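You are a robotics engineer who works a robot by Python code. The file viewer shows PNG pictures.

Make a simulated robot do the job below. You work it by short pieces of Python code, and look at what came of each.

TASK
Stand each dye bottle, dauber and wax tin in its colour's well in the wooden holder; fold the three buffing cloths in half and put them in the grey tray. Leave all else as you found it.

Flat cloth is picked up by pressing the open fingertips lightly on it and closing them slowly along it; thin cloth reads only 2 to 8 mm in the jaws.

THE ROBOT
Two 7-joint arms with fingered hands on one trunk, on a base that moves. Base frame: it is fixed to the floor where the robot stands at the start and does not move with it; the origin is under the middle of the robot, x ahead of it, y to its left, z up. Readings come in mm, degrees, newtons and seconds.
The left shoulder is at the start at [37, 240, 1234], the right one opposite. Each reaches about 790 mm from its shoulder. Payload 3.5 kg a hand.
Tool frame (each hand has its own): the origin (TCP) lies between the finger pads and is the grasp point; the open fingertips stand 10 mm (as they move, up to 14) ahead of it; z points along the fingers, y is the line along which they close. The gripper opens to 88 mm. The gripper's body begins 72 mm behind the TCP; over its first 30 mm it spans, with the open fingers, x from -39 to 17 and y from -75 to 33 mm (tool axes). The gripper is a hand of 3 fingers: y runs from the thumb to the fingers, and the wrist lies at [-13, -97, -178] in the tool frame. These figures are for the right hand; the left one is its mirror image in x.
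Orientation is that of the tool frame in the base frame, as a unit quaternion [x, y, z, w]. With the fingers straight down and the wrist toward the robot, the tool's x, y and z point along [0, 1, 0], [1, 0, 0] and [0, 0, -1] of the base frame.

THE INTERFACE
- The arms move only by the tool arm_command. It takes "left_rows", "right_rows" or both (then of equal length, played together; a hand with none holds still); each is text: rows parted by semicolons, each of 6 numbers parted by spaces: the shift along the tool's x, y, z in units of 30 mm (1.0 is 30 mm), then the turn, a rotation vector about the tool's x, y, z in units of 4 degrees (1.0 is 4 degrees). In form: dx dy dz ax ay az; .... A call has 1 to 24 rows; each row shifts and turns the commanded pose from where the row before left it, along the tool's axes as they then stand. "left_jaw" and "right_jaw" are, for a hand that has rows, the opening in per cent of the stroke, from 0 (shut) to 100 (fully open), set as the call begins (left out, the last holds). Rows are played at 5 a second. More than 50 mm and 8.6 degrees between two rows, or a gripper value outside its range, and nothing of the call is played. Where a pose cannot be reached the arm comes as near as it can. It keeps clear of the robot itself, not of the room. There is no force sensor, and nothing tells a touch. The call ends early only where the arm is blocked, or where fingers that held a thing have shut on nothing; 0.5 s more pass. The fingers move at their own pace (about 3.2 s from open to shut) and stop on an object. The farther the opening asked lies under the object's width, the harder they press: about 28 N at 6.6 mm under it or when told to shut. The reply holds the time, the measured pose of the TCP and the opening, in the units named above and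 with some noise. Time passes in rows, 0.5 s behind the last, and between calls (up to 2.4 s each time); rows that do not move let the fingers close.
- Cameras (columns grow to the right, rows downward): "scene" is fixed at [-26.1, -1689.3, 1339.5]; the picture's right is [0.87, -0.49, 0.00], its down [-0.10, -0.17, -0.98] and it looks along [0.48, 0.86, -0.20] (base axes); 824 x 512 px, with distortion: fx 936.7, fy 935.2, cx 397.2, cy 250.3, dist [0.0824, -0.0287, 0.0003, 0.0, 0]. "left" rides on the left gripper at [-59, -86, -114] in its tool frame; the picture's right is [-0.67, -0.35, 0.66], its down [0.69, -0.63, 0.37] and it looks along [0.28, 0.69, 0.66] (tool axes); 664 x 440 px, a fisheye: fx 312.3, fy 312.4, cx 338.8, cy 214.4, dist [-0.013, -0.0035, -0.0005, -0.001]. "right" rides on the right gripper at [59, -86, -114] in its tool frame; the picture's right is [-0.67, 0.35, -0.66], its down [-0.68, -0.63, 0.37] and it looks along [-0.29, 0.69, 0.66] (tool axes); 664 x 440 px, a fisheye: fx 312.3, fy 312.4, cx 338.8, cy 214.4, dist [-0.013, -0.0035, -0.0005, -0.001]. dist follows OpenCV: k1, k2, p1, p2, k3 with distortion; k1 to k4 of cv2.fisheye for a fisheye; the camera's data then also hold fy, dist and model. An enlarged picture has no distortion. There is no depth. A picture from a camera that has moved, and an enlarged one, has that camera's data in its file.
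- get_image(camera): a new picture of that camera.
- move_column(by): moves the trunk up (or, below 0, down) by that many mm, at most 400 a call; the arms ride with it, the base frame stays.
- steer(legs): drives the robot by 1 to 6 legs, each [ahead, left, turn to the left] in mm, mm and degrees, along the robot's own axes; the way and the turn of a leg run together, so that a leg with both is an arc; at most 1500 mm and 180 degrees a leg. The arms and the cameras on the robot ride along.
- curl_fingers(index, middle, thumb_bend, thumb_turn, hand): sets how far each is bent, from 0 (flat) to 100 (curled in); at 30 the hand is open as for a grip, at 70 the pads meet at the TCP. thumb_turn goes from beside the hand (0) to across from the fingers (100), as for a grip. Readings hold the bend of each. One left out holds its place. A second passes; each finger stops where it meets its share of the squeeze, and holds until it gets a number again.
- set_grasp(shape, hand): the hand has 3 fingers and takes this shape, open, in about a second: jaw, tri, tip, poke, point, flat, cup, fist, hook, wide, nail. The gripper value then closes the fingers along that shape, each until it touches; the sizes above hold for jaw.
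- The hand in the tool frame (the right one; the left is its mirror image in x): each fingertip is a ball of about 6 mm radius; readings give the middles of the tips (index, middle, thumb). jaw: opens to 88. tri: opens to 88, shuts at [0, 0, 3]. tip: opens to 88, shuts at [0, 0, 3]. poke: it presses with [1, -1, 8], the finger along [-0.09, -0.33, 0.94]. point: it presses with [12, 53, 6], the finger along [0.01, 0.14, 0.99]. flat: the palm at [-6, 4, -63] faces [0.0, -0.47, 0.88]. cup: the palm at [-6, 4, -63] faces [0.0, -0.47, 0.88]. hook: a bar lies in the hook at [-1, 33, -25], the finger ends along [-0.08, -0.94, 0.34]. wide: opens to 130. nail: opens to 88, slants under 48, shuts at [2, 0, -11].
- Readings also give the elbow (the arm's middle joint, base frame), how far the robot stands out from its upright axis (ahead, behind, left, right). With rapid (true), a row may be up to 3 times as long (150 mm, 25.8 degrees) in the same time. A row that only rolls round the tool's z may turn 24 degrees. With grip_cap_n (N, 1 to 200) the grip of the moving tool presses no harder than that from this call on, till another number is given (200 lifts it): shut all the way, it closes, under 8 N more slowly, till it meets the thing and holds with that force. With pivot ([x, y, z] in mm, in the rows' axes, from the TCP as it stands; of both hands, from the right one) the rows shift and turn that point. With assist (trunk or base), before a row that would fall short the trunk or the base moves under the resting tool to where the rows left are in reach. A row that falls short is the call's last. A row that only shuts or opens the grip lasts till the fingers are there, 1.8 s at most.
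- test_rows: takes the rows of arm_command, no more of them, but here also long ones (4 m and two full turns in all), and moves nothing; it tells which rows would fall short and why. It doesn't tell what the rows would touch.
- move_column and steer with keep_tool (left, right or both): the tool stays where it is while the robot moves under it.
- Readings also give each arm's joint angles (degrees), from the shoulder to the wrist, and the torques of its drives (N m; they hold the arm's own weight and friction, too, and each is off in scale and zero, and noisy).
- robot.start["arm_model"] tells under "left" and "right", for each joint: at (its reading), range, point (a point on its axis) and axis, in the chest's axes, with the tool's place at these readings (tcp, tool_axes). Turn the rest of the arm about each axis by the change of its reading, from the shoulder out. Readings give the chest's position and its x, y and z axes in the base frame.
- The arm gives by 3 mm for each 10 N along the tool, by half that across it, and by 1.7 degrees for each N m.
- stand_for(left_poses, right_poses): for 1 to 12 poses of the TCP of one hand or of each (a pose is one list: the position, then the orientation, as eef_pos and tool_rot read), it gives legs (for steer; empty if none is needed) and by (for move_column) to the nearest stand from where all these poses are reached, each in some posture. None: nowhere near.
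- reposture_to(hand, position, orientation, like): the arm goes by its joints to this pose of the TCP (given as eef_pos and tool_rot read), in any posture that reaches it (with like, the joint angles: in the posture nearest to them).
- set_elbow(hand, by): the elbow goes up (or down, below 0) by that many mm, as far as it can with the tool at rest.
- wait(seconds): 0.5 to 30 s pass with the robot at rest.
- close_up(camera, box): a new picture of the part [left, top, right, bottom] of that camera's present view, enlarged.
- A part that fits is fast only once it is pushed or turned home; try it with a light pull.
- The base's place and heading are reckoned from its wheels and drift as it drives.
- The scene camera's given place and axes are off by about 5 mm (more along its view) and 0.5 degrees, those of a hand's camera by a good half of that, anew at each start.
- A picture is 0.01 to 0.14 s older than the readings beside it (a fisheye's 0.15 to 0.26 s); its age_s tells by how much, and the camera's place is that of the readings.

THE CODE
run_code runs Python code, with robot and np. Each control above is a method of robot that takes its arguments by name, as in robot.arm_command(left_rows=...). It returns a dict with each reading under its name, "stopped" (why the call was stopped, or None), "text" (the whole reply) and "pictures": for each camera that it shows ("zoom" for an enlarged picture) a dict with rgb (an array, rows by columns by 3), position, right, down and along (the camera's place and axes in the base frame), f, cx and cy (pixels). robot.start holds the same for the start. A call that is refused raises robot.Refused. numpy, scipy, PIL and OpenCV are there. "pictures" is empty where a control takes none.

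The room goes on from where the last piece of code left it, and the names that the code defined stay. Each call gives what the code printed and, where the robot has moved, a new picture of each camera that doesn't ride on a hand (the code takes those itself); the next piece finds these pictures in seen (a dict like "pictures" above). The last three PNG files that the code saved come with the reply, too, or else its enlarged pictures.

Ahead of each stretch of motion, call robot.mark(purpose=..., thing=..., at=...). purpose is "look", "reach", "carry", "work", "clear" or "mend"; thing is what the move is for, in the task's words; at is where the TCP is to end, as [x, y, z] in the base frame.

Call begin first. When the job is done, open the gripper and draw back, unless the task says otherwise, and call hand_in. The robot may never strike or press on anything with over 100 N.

Request:
begin()

```text
The code runs in /workdir/runs/start0.
t: 0.0
left_eef_pos: [503.8, 245.8, 990.6]
left_tool_rot: [0.707, 0.707, -0.001, -0.001]
left_opening: 87.8
left_shape: jaw
left_bend: [30.0, 30.0, 30.0, 97.0]
left_fingertips: [[-5.1, 48.2, 2.5], [8.3, 50.0, 3.2], [0.0, -49.5, 0.6]]
left_joint angles: [28.7, 20.4, -1.3, 112.7, 58.3, -122.5, 58.3]
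left_joint torques: [10.53, 4.19, 2.66, 1.85, -0.1, 0.27, -0.03]
left_elbow: [193.0, 329.0, 990.0]
right_eef_pos: [401.3, -169.1, 987.7]
right_tool_rot: [0.708, 0.707, -0.002, -0.001]
right_opening: 87.5
right_shape: jaw
right_bend: [30.0, 30.0, 30.0, 97.0]
right_fingertips: [[4.6, 49.6, 2.7], [-9.0, 50.0, 3.4], [-0.5, -51.1, 1.9]]
right_joint angles: [16.0, -6.8, -4.9, 133.9, 42.8, -140.5, 56.2]
right_joint torques: [6.83, -0.64, -0.98, 3.76, -0.13, 0.19, -0.02]
right_elbow: [120.0, -196.0, 946.0]
trunk travel left (down, up): [-309.0, 146.0]
robot x, y, heading: [1.4, 1.2, 0.1]
stands out: [570.0, 230.0, 390.0, 300.0]
chest position: [-10.1, 0.6, 1233.4]
chest axes: [[0.9982, 0.0, -0.0599], [0.0, 1.0, -0.0005], [0.0599, 0.0005, 0.9982]]
at 0 s; pictures: scene
```

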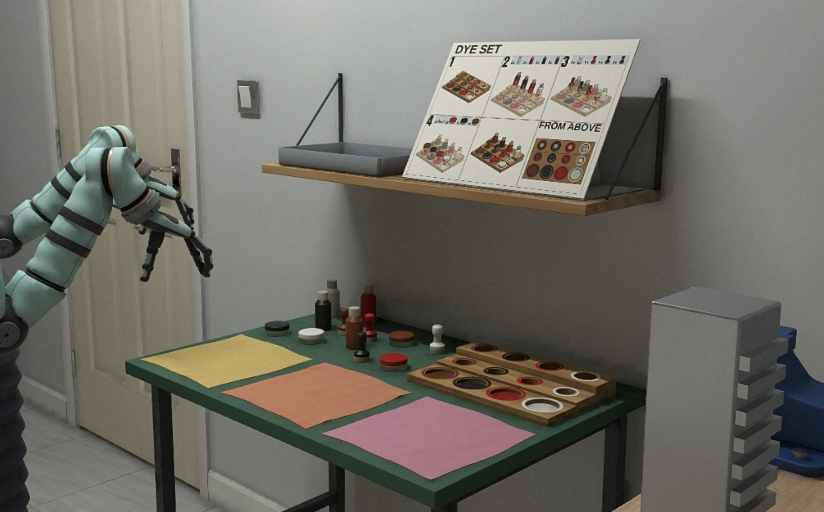

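```python
import numpy as np, cv2, json
from PIL import Image
print(robot.start.keys())
print({k:(v if k!='rgb' else v.shape) for k,v in robot.start['pictures']['scene'].items()})
def sv(p,name):
    Image.fromarray(p['rgb']).save(name)
r=robot.close_up(camera='scene',box=[400,30,650,205]); z1=r['pictures']['zoom']; sv(z1,'a.png')
r=robot.close_up(camera='scene',box=[250,265,460,385]); z2=r['pictures']['zoom']; sv(z2,'b.png')
r=robot.close_up(camera='scene',box=[395,320,630,440]); z3=r['pictures']['zoom']; sv(z3,'c.png')
print({k:(v if k!='rgb' else v.shape) for k,v in z3.items()})
print(robot.start['arm_model'])
```

```text
dict_keys(['stopped', 'text', 't', 'left_eef_pos', 'left_tool_rot', 'left_opening', 'left_shape', 'left_bend', 'left_fingertips', 'left_joint angles', 'left_joint torques', 'left_elbow', 'right_eef_pos', 'right_tool_rot', 'right_opening', 'right_shape', 'right_bend', 'right_fingertips', 'right_joint angles', 'right_joint torques', 'right_elbow', 'trunk travel left (down, up)', 'robot x, y, heading', 'stands out', 'chest position', 'chest axes', 'pictures', 'arm_model'])
{'position': array([  -26.1, -1689.3,  1339.5]), 'right': array([ 0.8728, -0.488 ,  0.    ]), 'down': array([-0.0958, -0.1714, -0.9805]), 'along': array([ 0.4785,  0.8559, -0.1963]), 'f': 936.7, 'cx': 397.2, 'cy': 250.3, 'fy': 935.2, 'dist': array([ 0.0824, -0.0287,  0.0003,  0.    ,  0.    ]), 'model': 'radial', 'age_s': 0.03, 'rgb': (512, 824, 3)}
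{'position': array([  -26.1, -1689.3,  1339.5]), 'right': array([ 0.8728, -0.488 ,  0.    ]), 'down': array([-0.0958, -0.1714, -0.9805]), 'along': array([ 0.4785,  0.8559, -0.1963]), 'f': 3301.5, 'cx': 7.6, 'cy': -200.6, 'age_s': 0.03, 'rgb': (511, 824, 3)}
{'left': {'at': [28.65, 20.36, -1.32, 112.66, 58.35, -122.52, 58.25], 'range': [[-66.0, 170.0], [-23.0, 147.0], [-147.0, 147.0], [2.0, 144.0], [-164.0, 164.0], [-164.0, 164.0], [-172.0, 172.0]], 'point': [[37.5, 172.4, 1.2], [47.1, 239.1, 3.6], [90.5, 267.3, -70.5], [217.0, 328.3, -230.2], [296.7, 310.0, -180.0], [418.1, 257.3, -37.6], [453.7, 257.4, -79.4]], 'axis': [[0.0006, -0.9552, -0.296], [0.8767, -0.1419, 0.4597], [-0.4804, -0.3122, 0.8197], [0.007, -0.9359, -0.3523], [-0.6242, 0.2711, -0.7327], [-0.8849, -0.4556, -0.0974], [-0.6487, -0.0007, 0.7611]], 'slides': [False, False, False, False, False, False, False], 'tcp': [525.4, 244.8, -209.3], 'tool_axes': [[0.0, 1.0, 0.0008], [0.9982, 0.0, 0.06], [0.06, 0.0008, -0.9982]]}, 'right': {'at': [16.05, -6.82, -4.87, 133.87, 42.81, -140.49, 56.17], 'range': [[-66.0, 170.0], [-23.0, 147.0], [-147.0, 147.0], [2.0, 144.0], [-164.0, 164.0], [-164.0, 164.0], [-172.0, 172.0]], 'point': [[37.5, -173.6, 1.0], [43.0, -240.8, 1.7], [66.0, -229.1, -84.9], [147.0, -197.0, -279.0], [217.6, -188.3, -214.6], [316.1, -182.6, -47.1], [351.8, -182.7, -89.0]], 'axis': [[-0.0005, -0.9555, 0.295], [-0.9605, -0.0816, -0.266], [0.2544, 0.1297, -0.9584], [0.1938, -0.9777, -0.0809], [0.5068, 0.0292, 0.8616], [0.8709, -0.4841, 0.0847], [0.6477, -0.0013, -0.7619]], 'slides': [False, False, False, False, False, False, False], 'tcp': [423.3, -170.1, -219.0], 'tool_axes': [[0.0023, 1.0, 0.0002], [0.9983, -0.0024, 0.0587], [0.0587, 0.0001, -0.9983]]}}
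at 0 s; pictures: a.png, b.png, c.png
```

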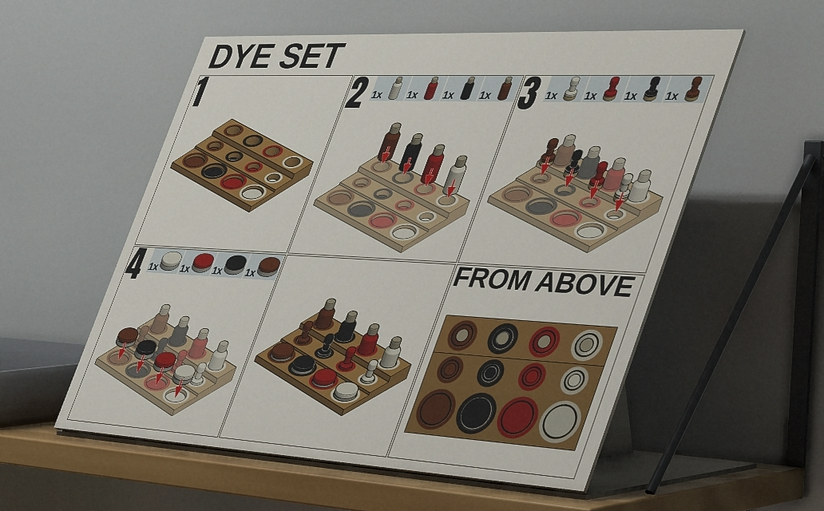

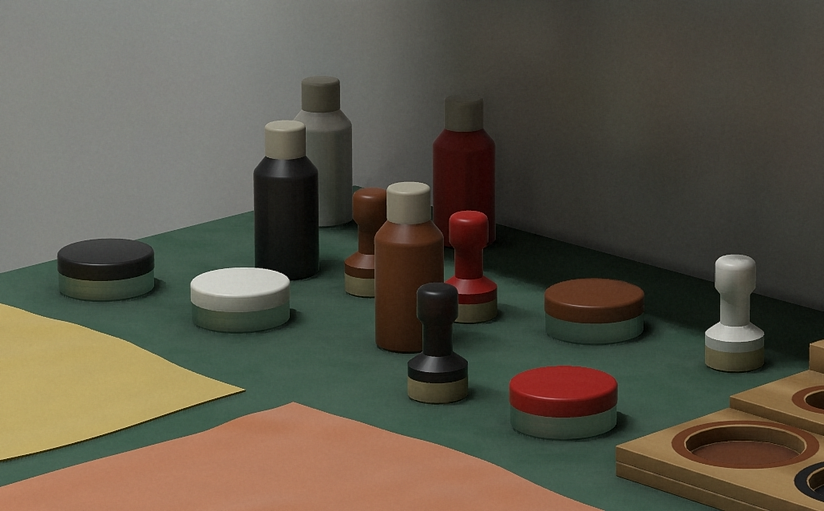

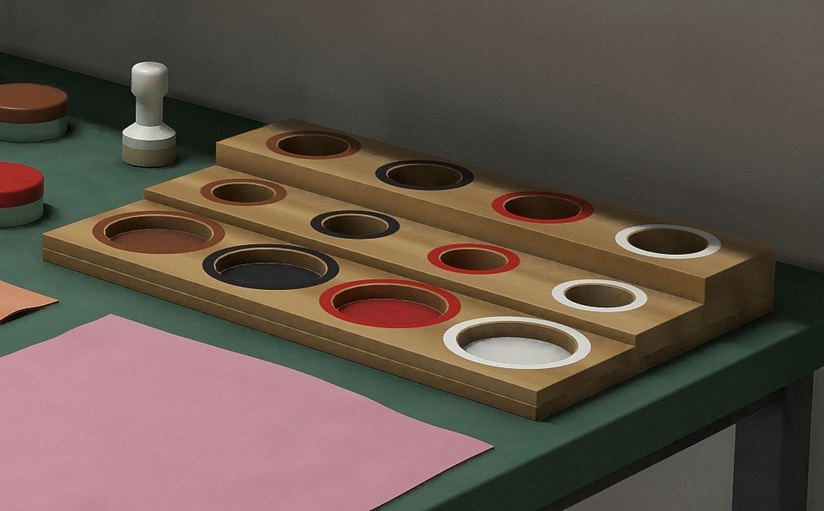

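```python
L0=robot.get_image(camera='left')['pictures']['left']; sv(L0,'a.png')
R0=robot.get_image(camera='right')['pictures']['right']; sv(R0,'b.png')
for p in (L0,R0): print({k:(v if k!='rgb' else v.shape) for k,v in p.items()})
r=robot.close_up(camera='scene',box=[250,60,450,200]); z4=r['pictures']['zoom']; sv(z4,'c.png')
S0=robot.start['pictures']['scene']
```

```text
{'position': array([ 418.6,  185.7, 1105. ]), 'right': array([-0.3497, -0.6709, -0.6539]), 'down': array([-0.6297,  0.6851, -0.3662]), 'along': array([ 0.6937,  0.2838, -0.662 ]), 'f': 312.3, 'cx': 338.8, 'cy': 214.4, 'fy': 312.4, 'dist': array([-0.013 , -0.0035, -0.0005, -0.001 ]), 'model': 'fisheye', 'age_s': 0.261, 'rgb': (440, 664, 3)}
{'position': array([ 316.6, -111.1, 1102.9]), 'right': array([ 0.3487, -0.669 ,  0.6564]), 'down': array([-0.6319, -0.685 , -0.3625]), 'along': array([ 0.6921, -0.2884, -0.6616]), 'f': 312.3, 'cx': 338.8, 'cy': 214.4, 'fy': 312.4, 'dist': array([-0.013 , -0.0035, -0.0005, -0.001 ]), 'model': 'fisheye', 'age_s': 0.224, 'rgb': (440, 664, 3)}
at 0 s; pictures: a.png, b.png, c.png
```

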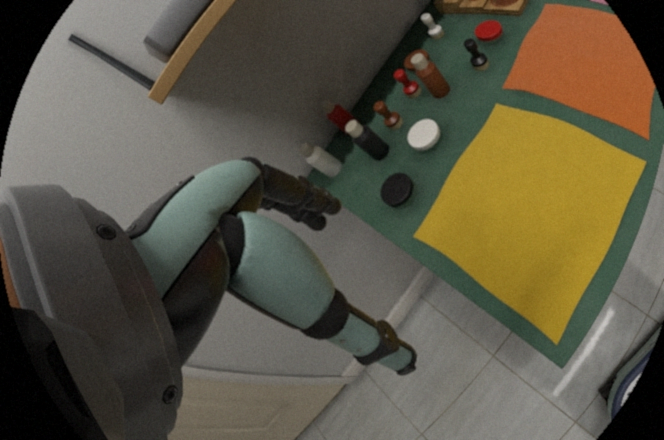

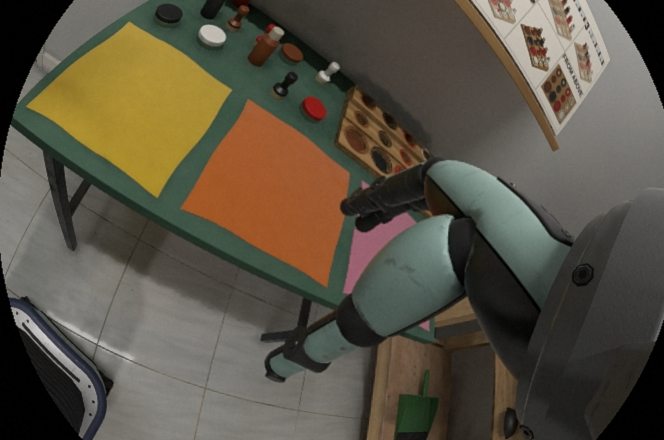

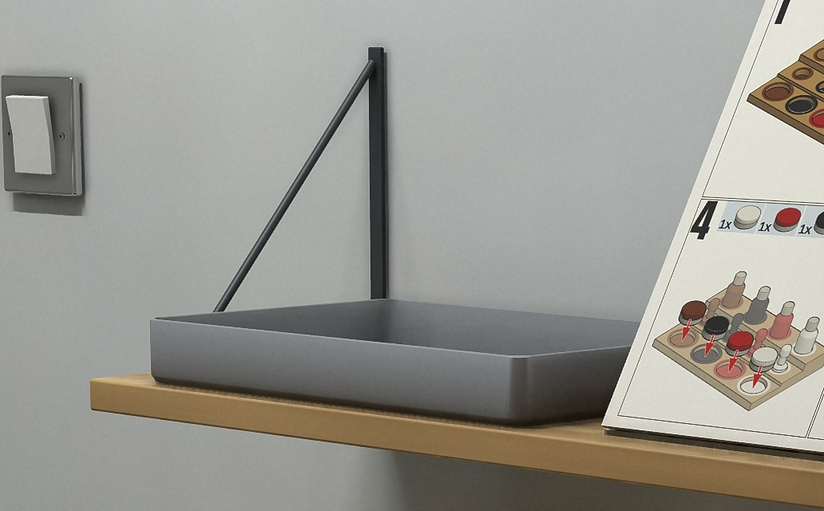

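```python
from scipy.spatial.transform import Rotation as Rot
from scipy.optimize import least_squares
def camR(p): return np.array([p['right'],p['down'],p['along']],float)
def ray(p,uv):
    u,v=uv
    fx=p['f']; fy=p.get('fy',fx)
    m=p.get('model',None)
    if m is None or p.get('dist') is None:
        x,y=(u-p['cx'])/fx,(v-p['cy'])/fy; d=np.array([x,y,1.])
    elif m=='fisheye':
        x,y=(u-p['cx'])/fx,(v-p['cy'])/fy
        td=np.hypot(x,y); k=p['dist']; t=td
        for i in range(20):
            t-= (t*(1+k[0]*t**2+k[1]*t**4+k[2]*t**6+k[3]*t**8)-td)/(1+3*k[0]*t**2+5*k[1]*t**4+7*k[2]*t**6+9*k[3]*t**8)
        d=np.array([x/td*np.sin(t),y/td*np.sin(t),np.cos(t)]) if td>1e-9 else np.array([0,0,1.])
    else:
        K=np.array([[fx,0,p['cx']],[0,fy,p['cy']],[0,0,1]])
        q=cv2.undistortPoints(np.array([[[u,v]]],float),K,np.array(p['dist'],float))[0,0]; d=np.array([q[0],q[1],1.])
    d=camR(p).T@d
    return np.array(p['position'],float), d/np.linalg.norm(d)
def proj(p,X):
    X=np.atleast_2d(np.array(X,float)); c=(X-p['position'])@camR(p).T
    fx=p['f']; fy=p.get('fy',fx); m=p.get('model',None)
    if m is None or p.get('dist') is None:
        x,y=c[:,0]/c[:,2],c[:,1]/c[:,2]
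    elif m=='fisheye':
        r=np.hypot(c[:,0],c[:,1]); t=np.arctan2(r,c[:,2]); k=p['dist']
        td=t*(1+k[0]*t**2+k[1]*t**4+k[2]*t**6+k[3]*t**8); x,y=c[:,0]/r*td,c[:,1]/r*td
    else:
        x,y=c[:,0]/c[:,2],c[:,1]/c[:,2]; k=p['dist']; r2=x*x+y*y
        s=1+k[0]*r2+k[1]*r2**2+k[4]*r2**3
        x,y=x*s+2*k[2]*x*y+k[3]*(r2+2*x*x), y*s+k[2]*(r2+2*y*y)+2*k[3]*x*y
    return np.stack([x*fx+p['cx'],y*fy+p['cy']],1).squeeze()
def onz(p,uv,z):
    o,d=ray(p,uv); return o+d*(z-o[2])/d[2]
def tri(obs):
    A=np.zeros((3,3)); b=np.zeros(3); rs=[]
    for p,uv in obs:
        o,d=ray(p,uv); M=np.eye(3)-np.outer(d,d); A+=M; b+=M@o; rs.append((M,o))
    X=np.linalg.solve(A,b)
    return X,[round(float(np.linalg.norm(M@(X-o))),1) for M,o in rs]
np.set_printoptions(precision=1,suppress=True,linewidth=160)
def zoom(cam,box,name=None):
    p=robot.close_up(camera=cam,box=[int(b) for b in box])['pictures']['zoom']
    if name: sv(p,name)
    return p
zl1=zoom('left',[290,0,540,220],'a.png')
zr1=zoom('right',[140,0,440,200],'b.png')
zs1=zoom('scene',[110,300,410,486],'c.png')
for p in (zl1,zr1,zs1): print({k:(v if k!='rgb' else v.shape) for k,v in p.items()})
for nm,a,b,c in [('yellow far-left',(240,334.5),(414,237),(130,22)),('yellow far right',(311.5,359),(497,104),(232,90)),('yel near right',(207,387),(646,160),(158,197)),('yel near left',(140,358),(558,343),(27,106)),('orange far left',(324,362),(503,88),(249,99)),('or near left',(222,392),(650,139),(182,207))]:
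    print(nm,tri([(S0,a),(L0,b),(R0,c)]), tri([(L0,b),(R0,c)]))
```

```text
{'position': array([ 418.6,  185.7, 1105. ]), 'right': array([-0.3, -0.7, -0.7]), 'down': array([-0.6,  0.7, -0.4]), 'along': array([ 0.7,  0.3, -0.7]), 'f': 572.1, 'cx': 108.7, 'cy': 621.5, 'age_s': 0.261, 'rgb': (664, 664, 3)}
{'position': array([ 316.6, -111.1, 1102.9]), 'right': array([ 0.3, -0.7,  0.7]), 'down': array([-0.6, -0.7, -0.4]), 'along': array([ 0.7, -0.3, -0.7]), 'f': 486.9, 'cx': 463.9, 'cy': 593.2, 'age_s': 0.224, 'rgb': (664, 664, 3)}
{'position': array([  -26.1, -1689.3,  1339.5]), 'right': array([ 0.9, -0.5,  0. ]), 'down': array([-0.1, -0.2, -1. ]), 'along': array([ 0.5,  0.9, -0.2]), 'f': 2580.5, 'cx': 786.9, 'cy': -136.1, 'age_s': 0.03, 'rgb': (511, 824, 3)}
yellow far-left (array([659.6, 256.7, 738.6]), [2.2, 2.0, 3.4]) (array([666.1, 260. , 731.2]), [0.7, 0.7])
yellow far right (array([727.7,  22.4, 735.2]), [1.5, 2.0, 2.3]) (array([732. ,  21.8, 730.1]), [0.9, 0.9])
yel near right (array([488. , -41.4, 737.4]), [3.2, 3.1, 2.9]) (array([491.5, -43.2, 730.9]), [0.3, 0.3])
yel near left (array([422.5, 193. , 738.5]), [3.3, 2.7, 2.9]) (array([424.5, 194.5, 731.8]), [0.7, 0.7])
orange far left (array([741.8,  -9.3, 735.5]), [1.6, 2.7, 2.9]) (array([747.1, -10.4, 729.7]), [1.6, 1.6])
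or near left (array([502.9, -74. , 735. ]), [0.8, 1.8, 1.7]) (array([503.6, -74.8, 732.4]), [1.5, 1.5])
at 0 s; pictures: a.png, b.png, c.png
```

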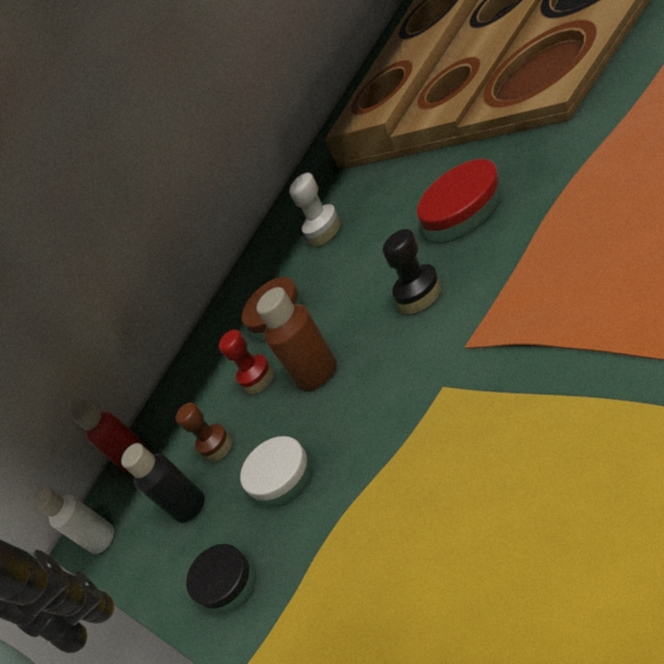

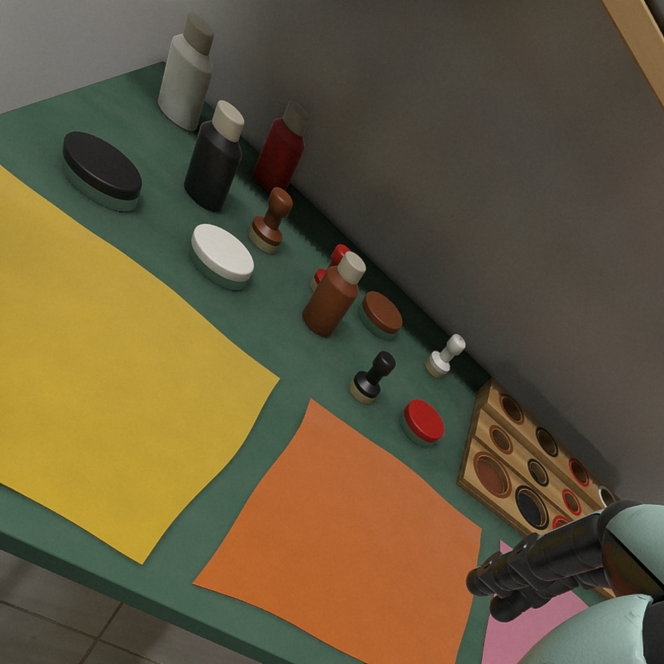

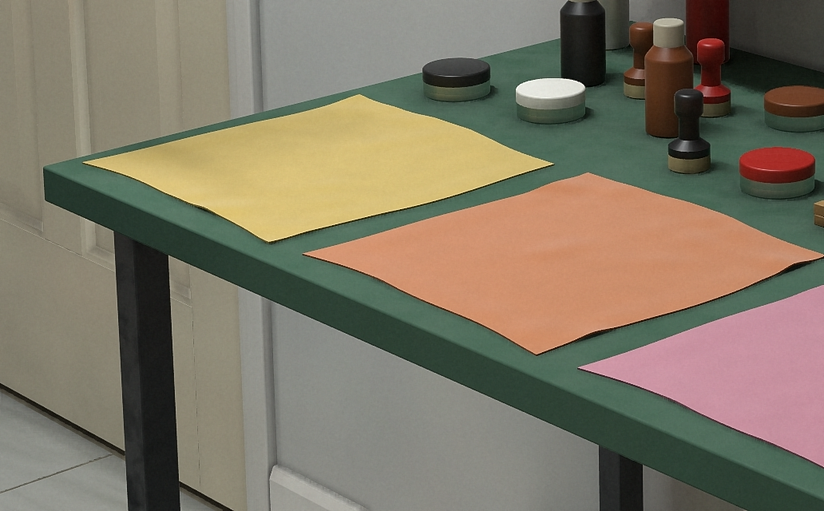

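```python
np.set_printoptions(precision=2,suppress=True,linewidth=160)
zs2=zoom('scene',[310,370,570,512],'a.png')
zr2=zoom('right',[265,55,425,205],'b.png')
zr3=zoom('right',[150,0,310,100],'c.png')
```

```text
at 0 s; pictures: a.png, b.png, c.png
```

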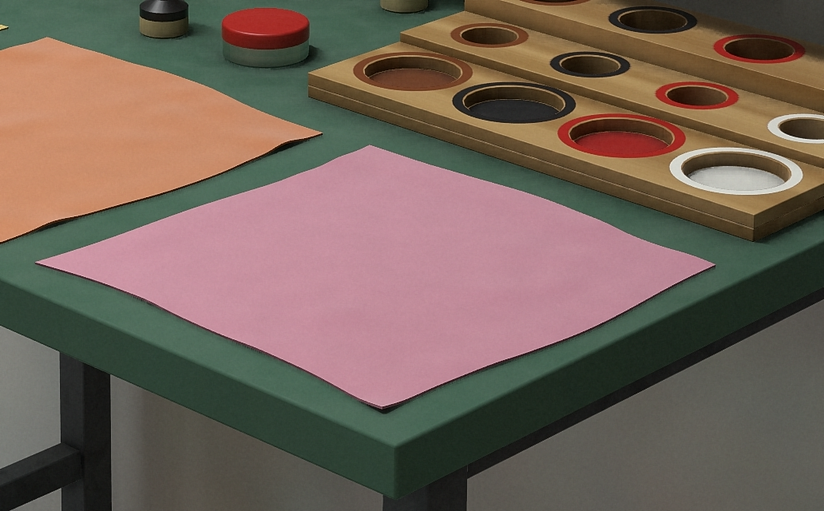

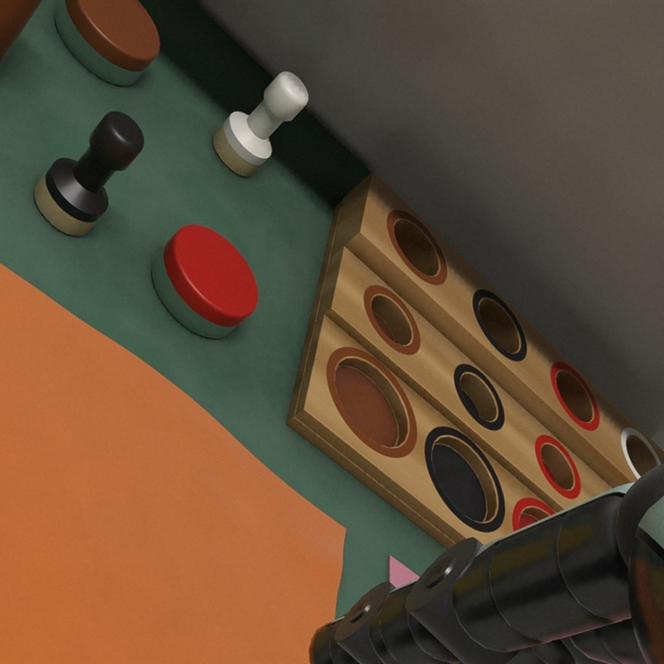

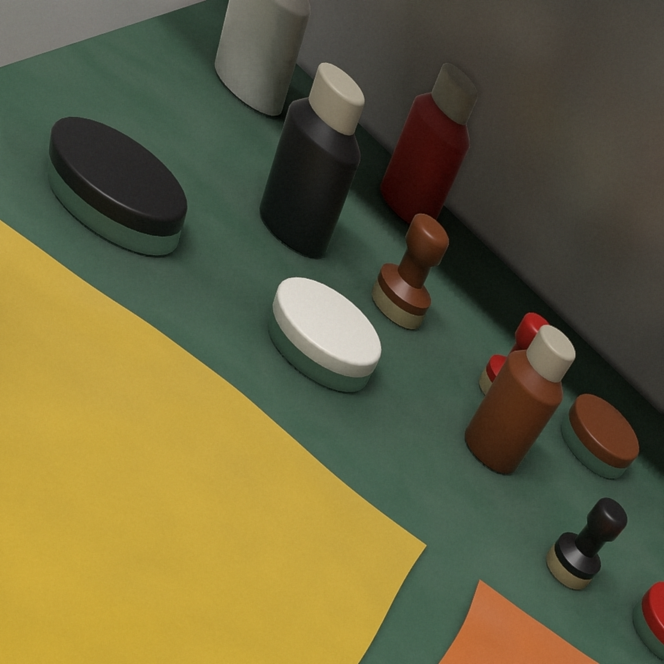

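```python
zl2=zoom('left',[380,0,530,130],'a.png')
zl3=zoom('left',[295,90,450,220],'b.png')
zl4=zoom('left',[50,0,260,130],'c.png')
```

```text
at 0 s; pictures: a.png, b.png, c.png
```

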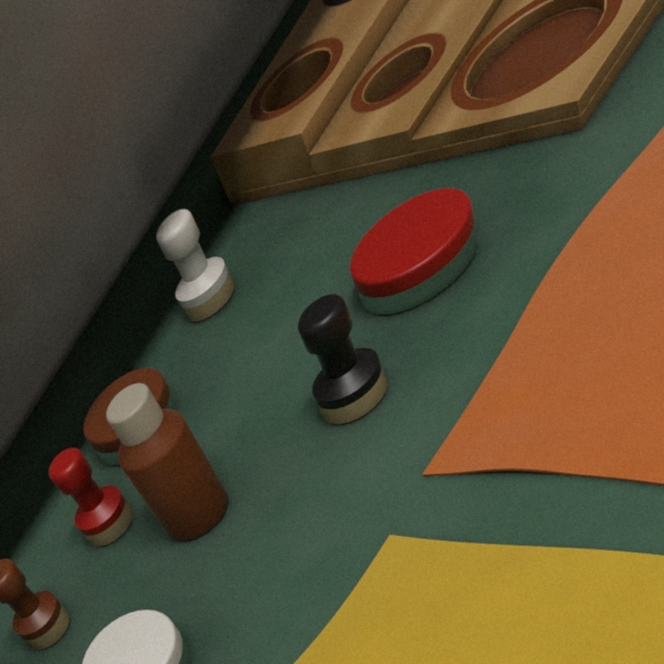

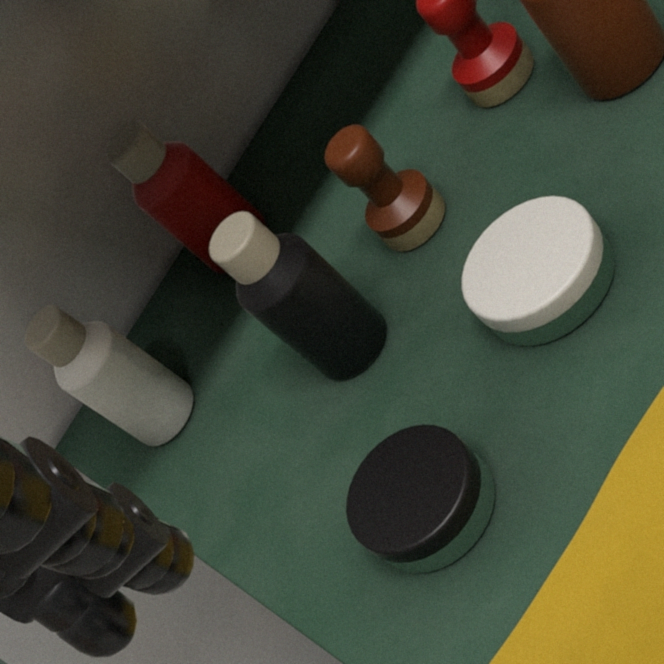

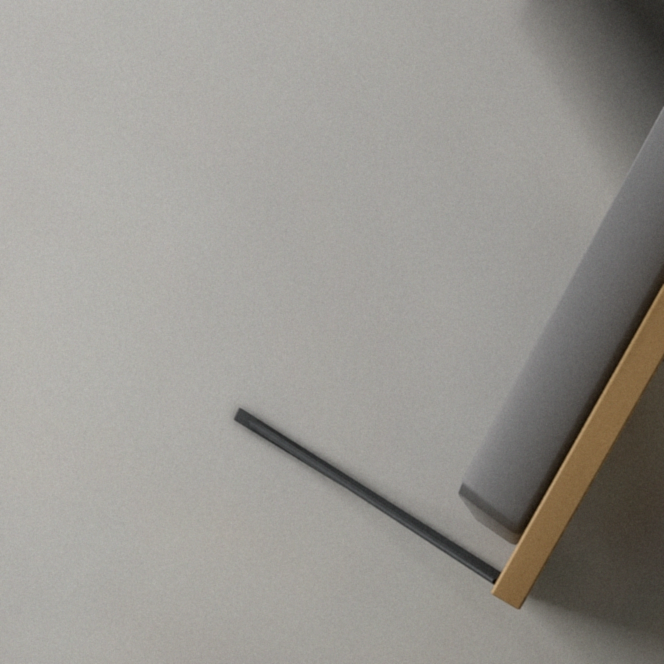

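```python
for p in (S0,z1,z2,z3,z4,zs1,zs2): p['cam']='scene'
for p in (L0,zl1,zl2,zl3,zl4): p['cam']='left'
for p in (R0,zr1,zr2,zr3): p['cam']='right'
OBS={
'Y_fl':[(zs1,(360,95)),(L0,(414,237)),(R0,(130,22))],
'Y_fr':[(zs1,(555,164)),(zl2,(389,535)),(zr3,(427,545))],
'Y_nr':[(zs1,(271,242)),(L0,(646,160)),(zr1,(144,564))],
'Y_nl':[(zs1,(83,162)),(L0,(558,343)),(R0,(27,106))],
'O_fl':[(zs1,(587,173)),(zl2,(423,475)),(zr3,(480,579))],
'O_fr':[(zs2,(323,133)),(zr2,(346,528))],
'O_nl':[(zs1,(303,254)),(zr1,(193,583)),(L0,(650,139))],
'O_nr':[(zs1,(536,354)),(R0,(327,288))],
'P_fl':[(zs2,(371,145)),(zr2,(389,555))],
'P_nl':[(zs2,(36,263)),(R0,(343,292))],
'tin_black':[(z2,(105.5,251.5)),(zr3,(119,168)),(zl3,(410,492))],
'tin_white':[(z2,(240,281)),(zr3,(328,322)),(zl3,(530,260))],
'tin_red':[(z2,(564,381)),(zr2,(213,271)),(zl2,(411,237))],
'tin_brown':[(z2,(594,292)),(zr3,(605,426))],
'bot_white':[(z2,(320,80)),(zl3,(42,328)),(zr1,(200,22))],
'bot_black':[(z2,(285,125)),(zl3,(232,237)),(zr3,(341,83))],
'bot_red':[(z2,(463,99)),(zl3,(127,143)),(zr3,(458,78))],
'bot_brown':[(z2,(408,187)),(zl2,(128,402)),(zr3,(557,342))],
'dau_white':[(z2,(735,258)),(zl2,(173,222)),(zr2,(293,85))],
'dau_black':[(z2,(437,286)),(zl2,(321,311)),(zr2,(124,128))],
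'dau_red':[(z2,(468,214)),(zl2,(65,463))],
'dau_brown':[(z2,(371,191)),(zl3,(345,145)),(zr3,(431,228))],
'wt_brown':[(z3,(158,231)),(zr2,(371,401))],
'wt_black':[(z3,(271,266)),(zr2,(465,478))],
'wd_brown':[(z3,(243,191)),(zr2,(391,319)),(zl2,(398,73))],
'wd_black':[(z3,(355,224)),(zr2,(479,397))],
'wd_red':[(z3,(474,258)),(zr2,(558,466))],
'wb_brown':[(z3,(313,144)),(zr2,(417,247)),(zl2,(296,79))],
'wb_black':[(z3,(424,175)),(zr2,(499,325))],
'wb_red':[(z3,(542,207)),(zr2,(575,396))],
'shelf_fl':[(z4,(90,379)),(zl4,(492,593))],
'brk_top':[(z4,(376,47)),(zl4,(237,414))],
}
CORR={'scene':np.zeros(6),'left':np.zeros(6),'right':np.zeros(6)}
def corr(p,C=None):
    C=C or CORR
    c=C[p['cam']]; q=dict(p); R=camR(p)
    # correction in camera axes
    q['position']=np.array(p['position'])+R.T@c[:3]
    R2=(R.T@Rot.from_rotvec(np.radians(c[3:])).as_matrix()).T
    q['right'],q['down'],q['along']=R2
    return q
names=list(OBS)
X0=np.array([tri(OBS[n])[0] for n in names])
flat=[n for n in names if n[1]=='_']
def resid(x):
    C={'scene':x[:6],'left':x[6:12],'right':x[12:18]}; zt=x[18]; X=x[19:].reshape(-1,3); r=[]
    for n,P in zip(names,X):
        for p,uv in OBS[n]:
            s=1.5 if p.get('model') is None else 0.8
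            r+=list((proj(corr(p,C),P)-uv)/s)
        if n in flat: r.append((P[2]-zt)/1.0)
    r+=list(x[:6]/[5,5,8,.5,.5,.5])+list(x[6:12]/[3,3,3,.3,.3,.3])+list(x[12:18]/[3,3,3,.3,.3,.3])
    return np.array(r)
sol=least_squares(resid,np.r_[np.zeros(18),731,X0.ravel()],loss='soft_l1')
x=sol.x; CORR={'scene':x[:6],'left':x[6:12],'right':x[12:18]}; print(CORR,x[18],np.sqrt(np.mean(sol.fun**2)))
PT=dict(zip(names,x[19:].reshape(-1,3)))
for n in names: print(n,PT[n],[np.round(proj(corr(p),PT[n])-uv,1).tolist() for p,uv in OBS[n]])
zt=x[18]
for n,p,uv in [('P_nr',zs2,(383,408)),('P_fr',zs2,(716,265)),('T_nr',zs2,(394,447)),('T_nl',zs1,(44,167)),('T_fl',z2,(357,186)),('T_fr',S0,(646,390))]:
    PT[n]=onz(corr(p),uv,zt-1); print(n,PT[n])
```

```text
{'scene': array([ 2.12,  1.75,  2.62, -0.14,  0.02, -0.14]), 'left': array([-1.43,  0.45, -1.51,  0.15,  0.06,  0.02]), 'right': array([-0.16,  0.77,  0.85, -0.13,  0.  ,  0.11])} 729.3033491694853 0.39010012904044145
Y_fl [667.22 260.38 729.44] [[0.9, 0.0], [0.2, -0.0], [-0.7, -0.1]]
Y_fr [734.34  20.43 728.87] [[1.1, -0.5], [0.7, -0.3], [-0.9, -0.7]]
Y_nr [491.05 -45.23 729.44] [[0.0, 0.2], [0.2, 0.3], [0.5, -0.3]]
Y_nl [424.4  194.84 729.28] [[1.5, -0.6], [0.0, 0.3], [-0.1, 0.4]]
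O_fl [746.79 -10.57 729.01] [[1.5, -0.8], [0.5, -0.4], [-1.7, -0.3]]
O_fr [ 812.9  -252.09  729.56] [[0.5, -0.4], [-0.8, 0.5]]
O_nl [502.93 -76.8  729.27] [[-0.3, -0.5], [0.3, 0.9], [-0.5, 0.1]]
O_nr [ 569.11 -317.45  729.63] [[-0.1, 0.5], [-0.0, -0.2]]
P_fl [ 826.75 -283.12  729.37] [[-0.1, 0.2], [0.1, -0.1]]
P_nl [ 583.59 -348.11  729.14] [[0.1, -0.3], [-0.1, 0.2]]
tin_black [739.94 234.05 749.87] [[-1.4, 0.2], [-0.2, 0.9], [-1.2, -0.7]]
tin_white [782.8  140.35 749.74] [[-1.5, 1.2], [0.7, -0.1], [-0.6, -0.3]]
tin_red [ 853.7  -107.15  749.62] [[-1.5, 2.7], [1.5, -0.3], [-0.8, -0.3]]
tin_brown [947.44  26.26 749.88] [[-0.3, 0.7], [0.7, -0.6]]
bot_white [912.76 306.43 817.99] [[0.2, -1.3], [0.2, 0.5], [0.0, 0.6]]
bot_black [846.56 213.51 817.26] [[0.6, -0.4], [0.6, 0.2], [-0.2, -0.3]]
bot_red [966.89 221.53 817.22] [[-0.6, -0.4], [-1.0, 0.1], [0.2, 1.8]]
bot_brown [846.15  53.17 817.48] [[0.3, -0.3], [0.5, 0.3], [-0.0, -0.2]]
dau_white [982.99 -64.76 787.85] [[-0.3, 0.2], [0.1, 0.7], [1.4, -0.2]]
dau_black [818.7  -34.15 787.35] [[-0.4, 0.7], [-0.1, -0.1], [0.5, -0.4]]
dau_red [898.67  84.   787.41] [[-0.3, 0.5], [-0.4, -0.4]]
dau_brown [873.38 155.37 787.34] [[0.3, 0.2], [0.5, 0.1], [0.2, -0.9]]
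wt_brown [ 894.04 -219.58  744.71] [[-0.1, 0.1], [0.1, -0.1]]
wt_black [ 916.97 -296.91  744.82] [[0.1, -0.2], [-0.2, 0.2]]
wd_brown [ 962.84 -199.32  750.86] [[-0.0, 0.2], [-0.1, -0.2], [-0.0, -0.2]]
wd_black [ 985.18 -276.91  751.03] [[0.0, -0.1], [-0.1, 0.1]]
wd_red [1008.14 -353.52  751.28] [[0.1, -0.2], [-0.2, 0.2]]
wb_brown [1022.09 -182.16  765.05] [[0.3, -0.2], [-0.4, -0.3], [0.4, -0.0]]
wb_black [1044.46 -258.81  764.69] [[0.1, -0.2], [-0.2, 0.2]]
wb_red [1066.72 -335.99  765.1 ] [[0.1, -0.4], [-0.4, 0.3]]
shelf_fl [ 742.94  307.7  1106.69] [[-0.0, -0.3], [0.2, 0.1]]
brk_top [ 971.23  369.65 1306.69] [[-0.0, -0.1], [0.1, -0.0]]
P_nr [ 653.5 -582.5  728.3]
P_fr [ 894.76 -520.47  728.3 ]
T_nr [ 636.93 -619.49  728.3 ]
T_nl [395.26 199.68 728.3 ]
T_fl [967.53 369.96 728.3 ]
T_fr [1208.7  -445.66  728.3 ]
at 0 s; pictures: none, as the robot has not moved
```

```python
d=PT['T_nl']-PT['T_nr']; print(np.degrees(np.arctan2(-d[0],d[1])))
d=PT['wb_brown']-PT['wb_red']; print(np.degrees(np.arctan2(-d[0],d[1])))
TH=16.4
U=np.array([np.cos(np.radians(TH)),np.sin(np.radians(TH)),0]); V=np.array([-U[1],U[0],0]); Z=np.array([0,0,1.])
RT=np.array([U,V,Z]).T
def T(P): return np.array(P)@RT
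def B(P): return np.array(P,float)@RT.T
for n,uv,z in [('wt_red',(390,303),744.8),('wt_white',(517,342),744.8),('wd_white',(599,295),751.1),('wb_white',(667,241),765)]:
    PT[n]=onz(corr(z3),uv,z)
for n in PT: print(n,T(PT[n]))
def width(p,P,u0,u1):
    p=corr(p); d=np.dot(P-p['position'],p['along']); 
    a=np.arctan((u1-p['cx'])/p['f'])-np.arctan((u0-p['cx'])/p['f'])
    o,r=ray(p,proj(p,P)); c=camR(p)@r
    return a*d*np.hypot(c[0],c[2])/c[2]
def height(p,P,uv):
    o,d=ray(corr(p),uv); t=np.dot(P[:2]-o[:2],d[:2])/np.dot(d[:2],d[:2]); return (o+t*d)[2]-zt
print('bottle body',width(z2,PT['bot_brown'],375,444),'cap',width(z2,PT['bot_brown'],387,431))
print('dauber base',width(z2,PT['dau_white'],705,765),'knob',width(z2,PT['dau_white'],714,757),'neck',width(z2,PT['dau_white'],722,750))
print('tin',width(z2,PT['tin_red'],510,618),width(z2,PT['tin_white'],191,290))
print('wt',width(z3,PT['wt_white'],456,579),'wd',width(z3,PT['wd_white'],564,635),'wb',width(z3,PT['wb_white'],627,708))
print('bottle cap bottom',height(z2,PT['bot_brown'],(387,218)),'shoulder',height(z2,PT['bot_brown'],(375,238)))
print('dauber knob bottom',height(z2,PT['dau_white'],(714,288)),'neck bottom',height(z2,PT['dau_white'],(722,322)),'cone bottom',height(z2,PT['dau_white'],(705,335)))
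zsh=1106.7
for n,p,uv,z in [('shelf_fr',S0,(586,205),zsh),('shelf_br',S0,(660,191),zsh),('shelf_fl',z4,(90,379),zsh),('tray_fl_b',z4,(153,379),zsh),('tray_fr_b',z4,(520,424),zsh),('sheet_bl',z1,(56,431),zsh),('sheet_br',z1,(585,492),zsh)]:
    print(n,T(onz(corr(p),uv,z)))
print('shelf bottom',tri([(corr(z4),(91,409)),(corr(zl4),(519,608))]))
X,e=tri([(corr(z4),(150,320)),(corr(zl4),(459,491))]); print('tray top fl',T(X),e)
for n,uv in [('tray fl',(150,320)),('tray fr',(520,357)),('tray bl',(385,299))]:
    print(n,T(onz(corr(z4),uv,X[2])))
for n,uv,z in [('h_fl',(43,235),744.8),('h_fr',(537,393),744.8),('h_br',(775,250),765),('h_bl',(293,118),765)]:
    print(n,T(onz(corr(z3),uv,z)))
z5=zoom('scene',[0,110,230,400],'a.png'); z6=zoom('scene',[265,125,425,195],'b.png'); z7=zoom('scene',[560,250,824,512],'c.png')
```

```text
16.43696952437278
16.17875171322427
Y_fl [713.59  61.41 729.44]
Y_fr [ 710.23 -187.73  728.87]
Y_nr [ 458.3  -182.03  729.44]
Y_nl [462.14  67.08 729.28]
O_fl [ 713.42 -220.99  729.01]
O_fr [ 708.65 -471.35  729.56]
O_nl [ 460.78 -215.67  729.27]
O_nr [ 456.33 -465.21  729.63]
P_fl [ 713.17 -505.03  729.37]
P_nl [ 461.56 -498.72  729.14]
tin_black [775.92  15.61 749.87]
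tin_white [790.58 -86.38 749.74]
tin_red [ 788.71 -343.83  749.62]
tin_brown [ 916.31 -242.31  749.88]
bot_white [962.14  36.25 817.99]
bot_black [872.4  -34.2  817.26]
bot_red [990.1  -60.48 817.22]
bot_brown [ 826.73 -187.9   817.48]
dau_white [ 924.71 -339.66  787.85]
dau_black [ 775.75 -263.92  787.35]
dau_red [ 885.83 -173.15  787.41]
dau_brown [881.72 -97.54 787.34]
wt_brown [ 795.67 -463.07  744.71]
wt_black [ 795.83 -543.73  744.82]
wd_brown [ 867.39 -463.06  750.86]
wd_black [ 866.91 -543.8   751.03]
wd_red [ 867.31 -623.78  751.28]
wb_brown [ 929.08 -463.32  765.05]
wb_black [ 928.89 -543.18  764.69]
wb_red [ 928.46 -623.5   765.1 ]
shelf_fl [ 799.59   85.41 1106.69]
brk_top [1036.08   80.4  1306.69]
P_nr [ 462.45 -743.31  728.3 ]
P_fr [ 711.4  -751.92  728.3 ]
T_nr [ 436.11 -774.12  728.3 ]
T_nl [435.56  79.96 728.3 ]
T_fl [1032.62   81.74  728.3 ]
T_fr [1033.69 -768.79  728.3 ]
wt_red [ 795.53 -623.59  744.8 ]
wt_white [ 795.8  -703.25  744.8 ]
wd_white [ 866.87 -703.12  751.1 ]
wb_white [ 928.61 -702.89  765.  ]
bottle body 37.623106620535175 cap 23.99166223094311
dauber base 32.238701304888906 knob 23.104379954190293 neck 15.04463431021242
tin 55.4237993389741 55.35861342004506
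wt 60.68576015146937 wd 35.92051286170902 wb 41.80285021933371
bottle cap bottom 70.80774751650631 shoulder 59.58238184796028
dauber knob bottom 41.9068308936387 neck bottom 22.897240219709715 cone bottom 15.470491832752941
shelf_fr [ 796.35 -774.98 1106.7 ]
shelf_br [1031.07 -775.61 1106.7 ]
shelf_fl [ 799.35   85.16 1106.7 ]
tray_fl_b [ 827.16   58.   1106.7 ]
tray_fr_b [ 828.22 -264.61 1106.7 ]
sheet_bl [ 842.77 -315.27 1106.7 ]
sheet_br [ 855.09 -732.59 1106.7 ]
shelf bottom (array([ 742.76,  307.03, 1088.57]), [0.5, 0.5])
tray top fl [ 809.88   38.02 1146.07] [0.5, 0.5]
tray fl [ 806.45   33.52 1146.07]
tray fr [ 813.13 -280.02 1146.07]
tray bl [1009.48   44.74 1146.07]
h_fl [ 746.58 -422.58  744.8 ]
h_fr [ 746.79 -750.28  744.8 ]
h_br [ 956.26 -750.95  765.  ]
h_bl [ 960.57 -422.08  765.  ]
at 0 s; pictures: a.png, b.png, c.png
```

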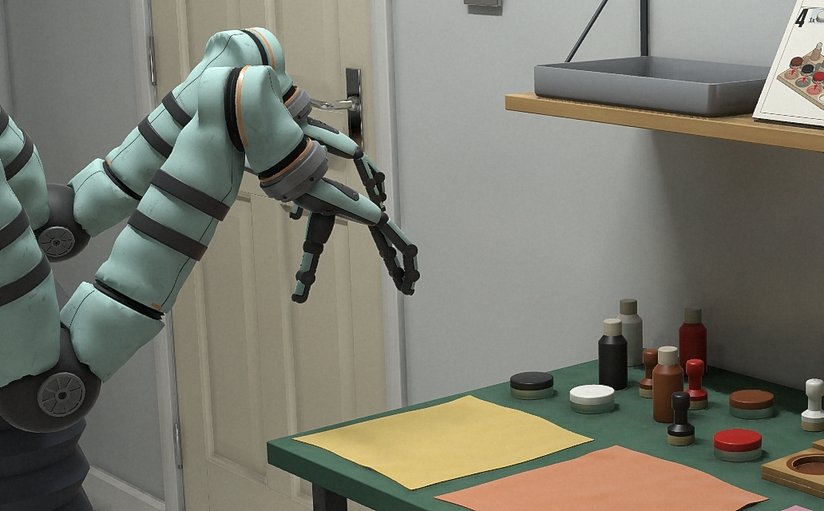

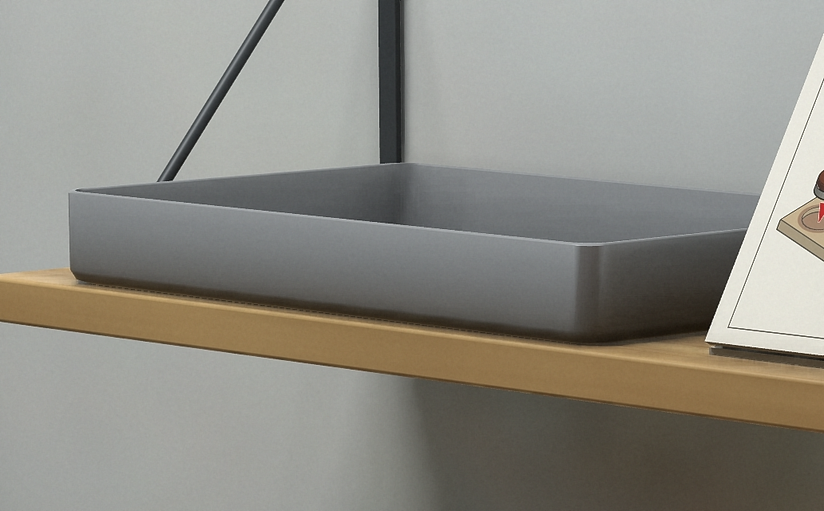

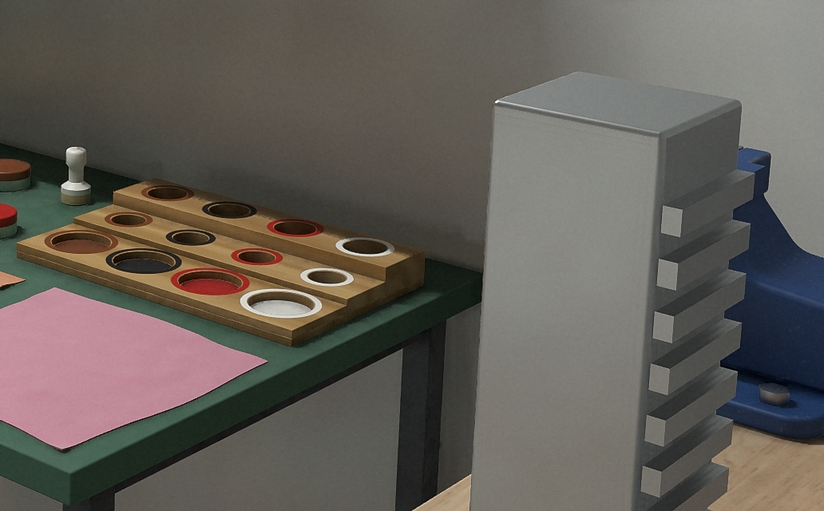

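```python
AM=robot.start['arm_model']
def fk(hand,q,full=False):
    m=AM[hand]; R=np.eye(3); t=np.zeros(3); pts=[]; axs=[]
    for i in range(7):
        a=np.array(m['axis'][i]); a=a/np.linalg.norm(a); p=np.array(m['point'][i])
        pts.append(R@p+t); axs.append(R@a)
        Ri=Rot.from_rotvec(a*np.radians(q[i]-m['at'][i])).as_matrix()
        t=R@(p-Ri@p)+t; R=R@Ri
    P=R@np.array(m['tcp'])+t; Q=R@np.array(m['tool_axes']).T
    return (P,Q,np.array(pts),np.array(axs)) if full else (P,Q)
def toolR(psi,alpha,hand='right',beta=0):
    # table frame orientation. psi: heading (deg, left +) of the fingers' closing line y; alpha: tilt about y, camera side up
    R0_=np.array([[0,1,0],[1,0,0],[0,0,-1.]]).T
    s=1 if hand=='right' else -1
    return Rot.from_euler('z',psi,degrees=True).as_matrix()@R0_@Rot.from_euler('y',s*alpha,degrees=True).as_matrix()@Rot.from_euler('x',beta,degrees=True).as_matrix()
for ps,al in [(0,0),(0,45),(-50,45),(-90,45)]:
    R=toolR(ps,al); print(ps,al,'x',R[:,0],'y',R[:,1],'z',R[:,2],'wrist',R@[-13,-97,-178],'cam',R@[59,-86,-114])
def pose7(P,R): return list(map(float,B(P)))+list(map(float,Rot.from_matrix(RT@R).as_quat()))
for P in ([990,-60,809],[929,-703,815],[962,36,809]):
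    r=robot.stand_for(right_poses=[pose7(P,toolR(-50,45))]); print(P,r)
r=robot.stand_for(right_poses=[pose7(P,toolR(ps,45)) for P,ps in (([990,-60,809],-30),([929,-703,815],-70),([962,36,809],-30))]); print(r)
zr4=zoom('right',[330,290,560,440],'a.png'); zr5=zoom('right',[0,130,330,440],'b.png'); zl5=zoom('left',[480,260,664,440],'c.png')
```

```text
0 0 x [0. 1. 0.] y [1. 0. 0.] z [ 0.  0. -1.] wrist [-97. -13. 178.] cam [-86.  59. 114.]
0 45 x [0.   0.71 0.71] y [1. 0. 0.] z [ 0.    0.71 -0.71] wrist [ -97.   -135.06  116.67] cam [-86.   -38.89 122.33]
-50 45 x [0.54 0.45 0.71] y [ 0.64 -0.77  0.  ] z [ 0.54  0.45 -0.71] wrist [-165.81  -12.51  116.67] cam [-85.07  40.88 122.33]
-90 45 x [0.71 0.   0.71] y [ 0. -1.  0.] z [ 0.71  0.   -0.71] wrist [-135.06   97.    116.67] cam [-38.89  86.   122.33]
[990, -60, 809] {'stopped': None, 'text': 'legs: [[150.0, 225.0, 0.0], [0.0, 0.0, 15.0]]\nby: -300.0', 'legs': [[150.0, 225.0, 0.0], [0.0, 0.0, 15.0]], 'by': -300.0, 'pictures': {}}
[929, -703, 815] {'stopped': None, 'text': 'legs: [[375.0, -225.0, 0.0]]\nby: -200.0', 'legs': [[375.0, -225.0, 0.0]], 'by': -200.0, 'pictures': {}}
[962, 36, 809] {'stopped': None, 'text': 'legs: [[150.0, 225.0, 0.0], [0.0, 0.0, 15.0]]\nby: -300.0', 'legs': [[150.0, 225.0, 0.0], [0.0, 0.0, 15.0]], 'by': -300.0, 'pictures': {}}
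{'stopped': None, 'text': 'legs: [[300.0, -150.0, 0.0], [0.0, 0.0, 60.0]]\nby: -200.0', 'legs': [[300.0, -150.0, 0.0], [0.0, 0.0, 60.0]], 'by': -200.0, 'pictures': {}}
at 0 s; pictures: scene, a.png, b.png, c.png
```

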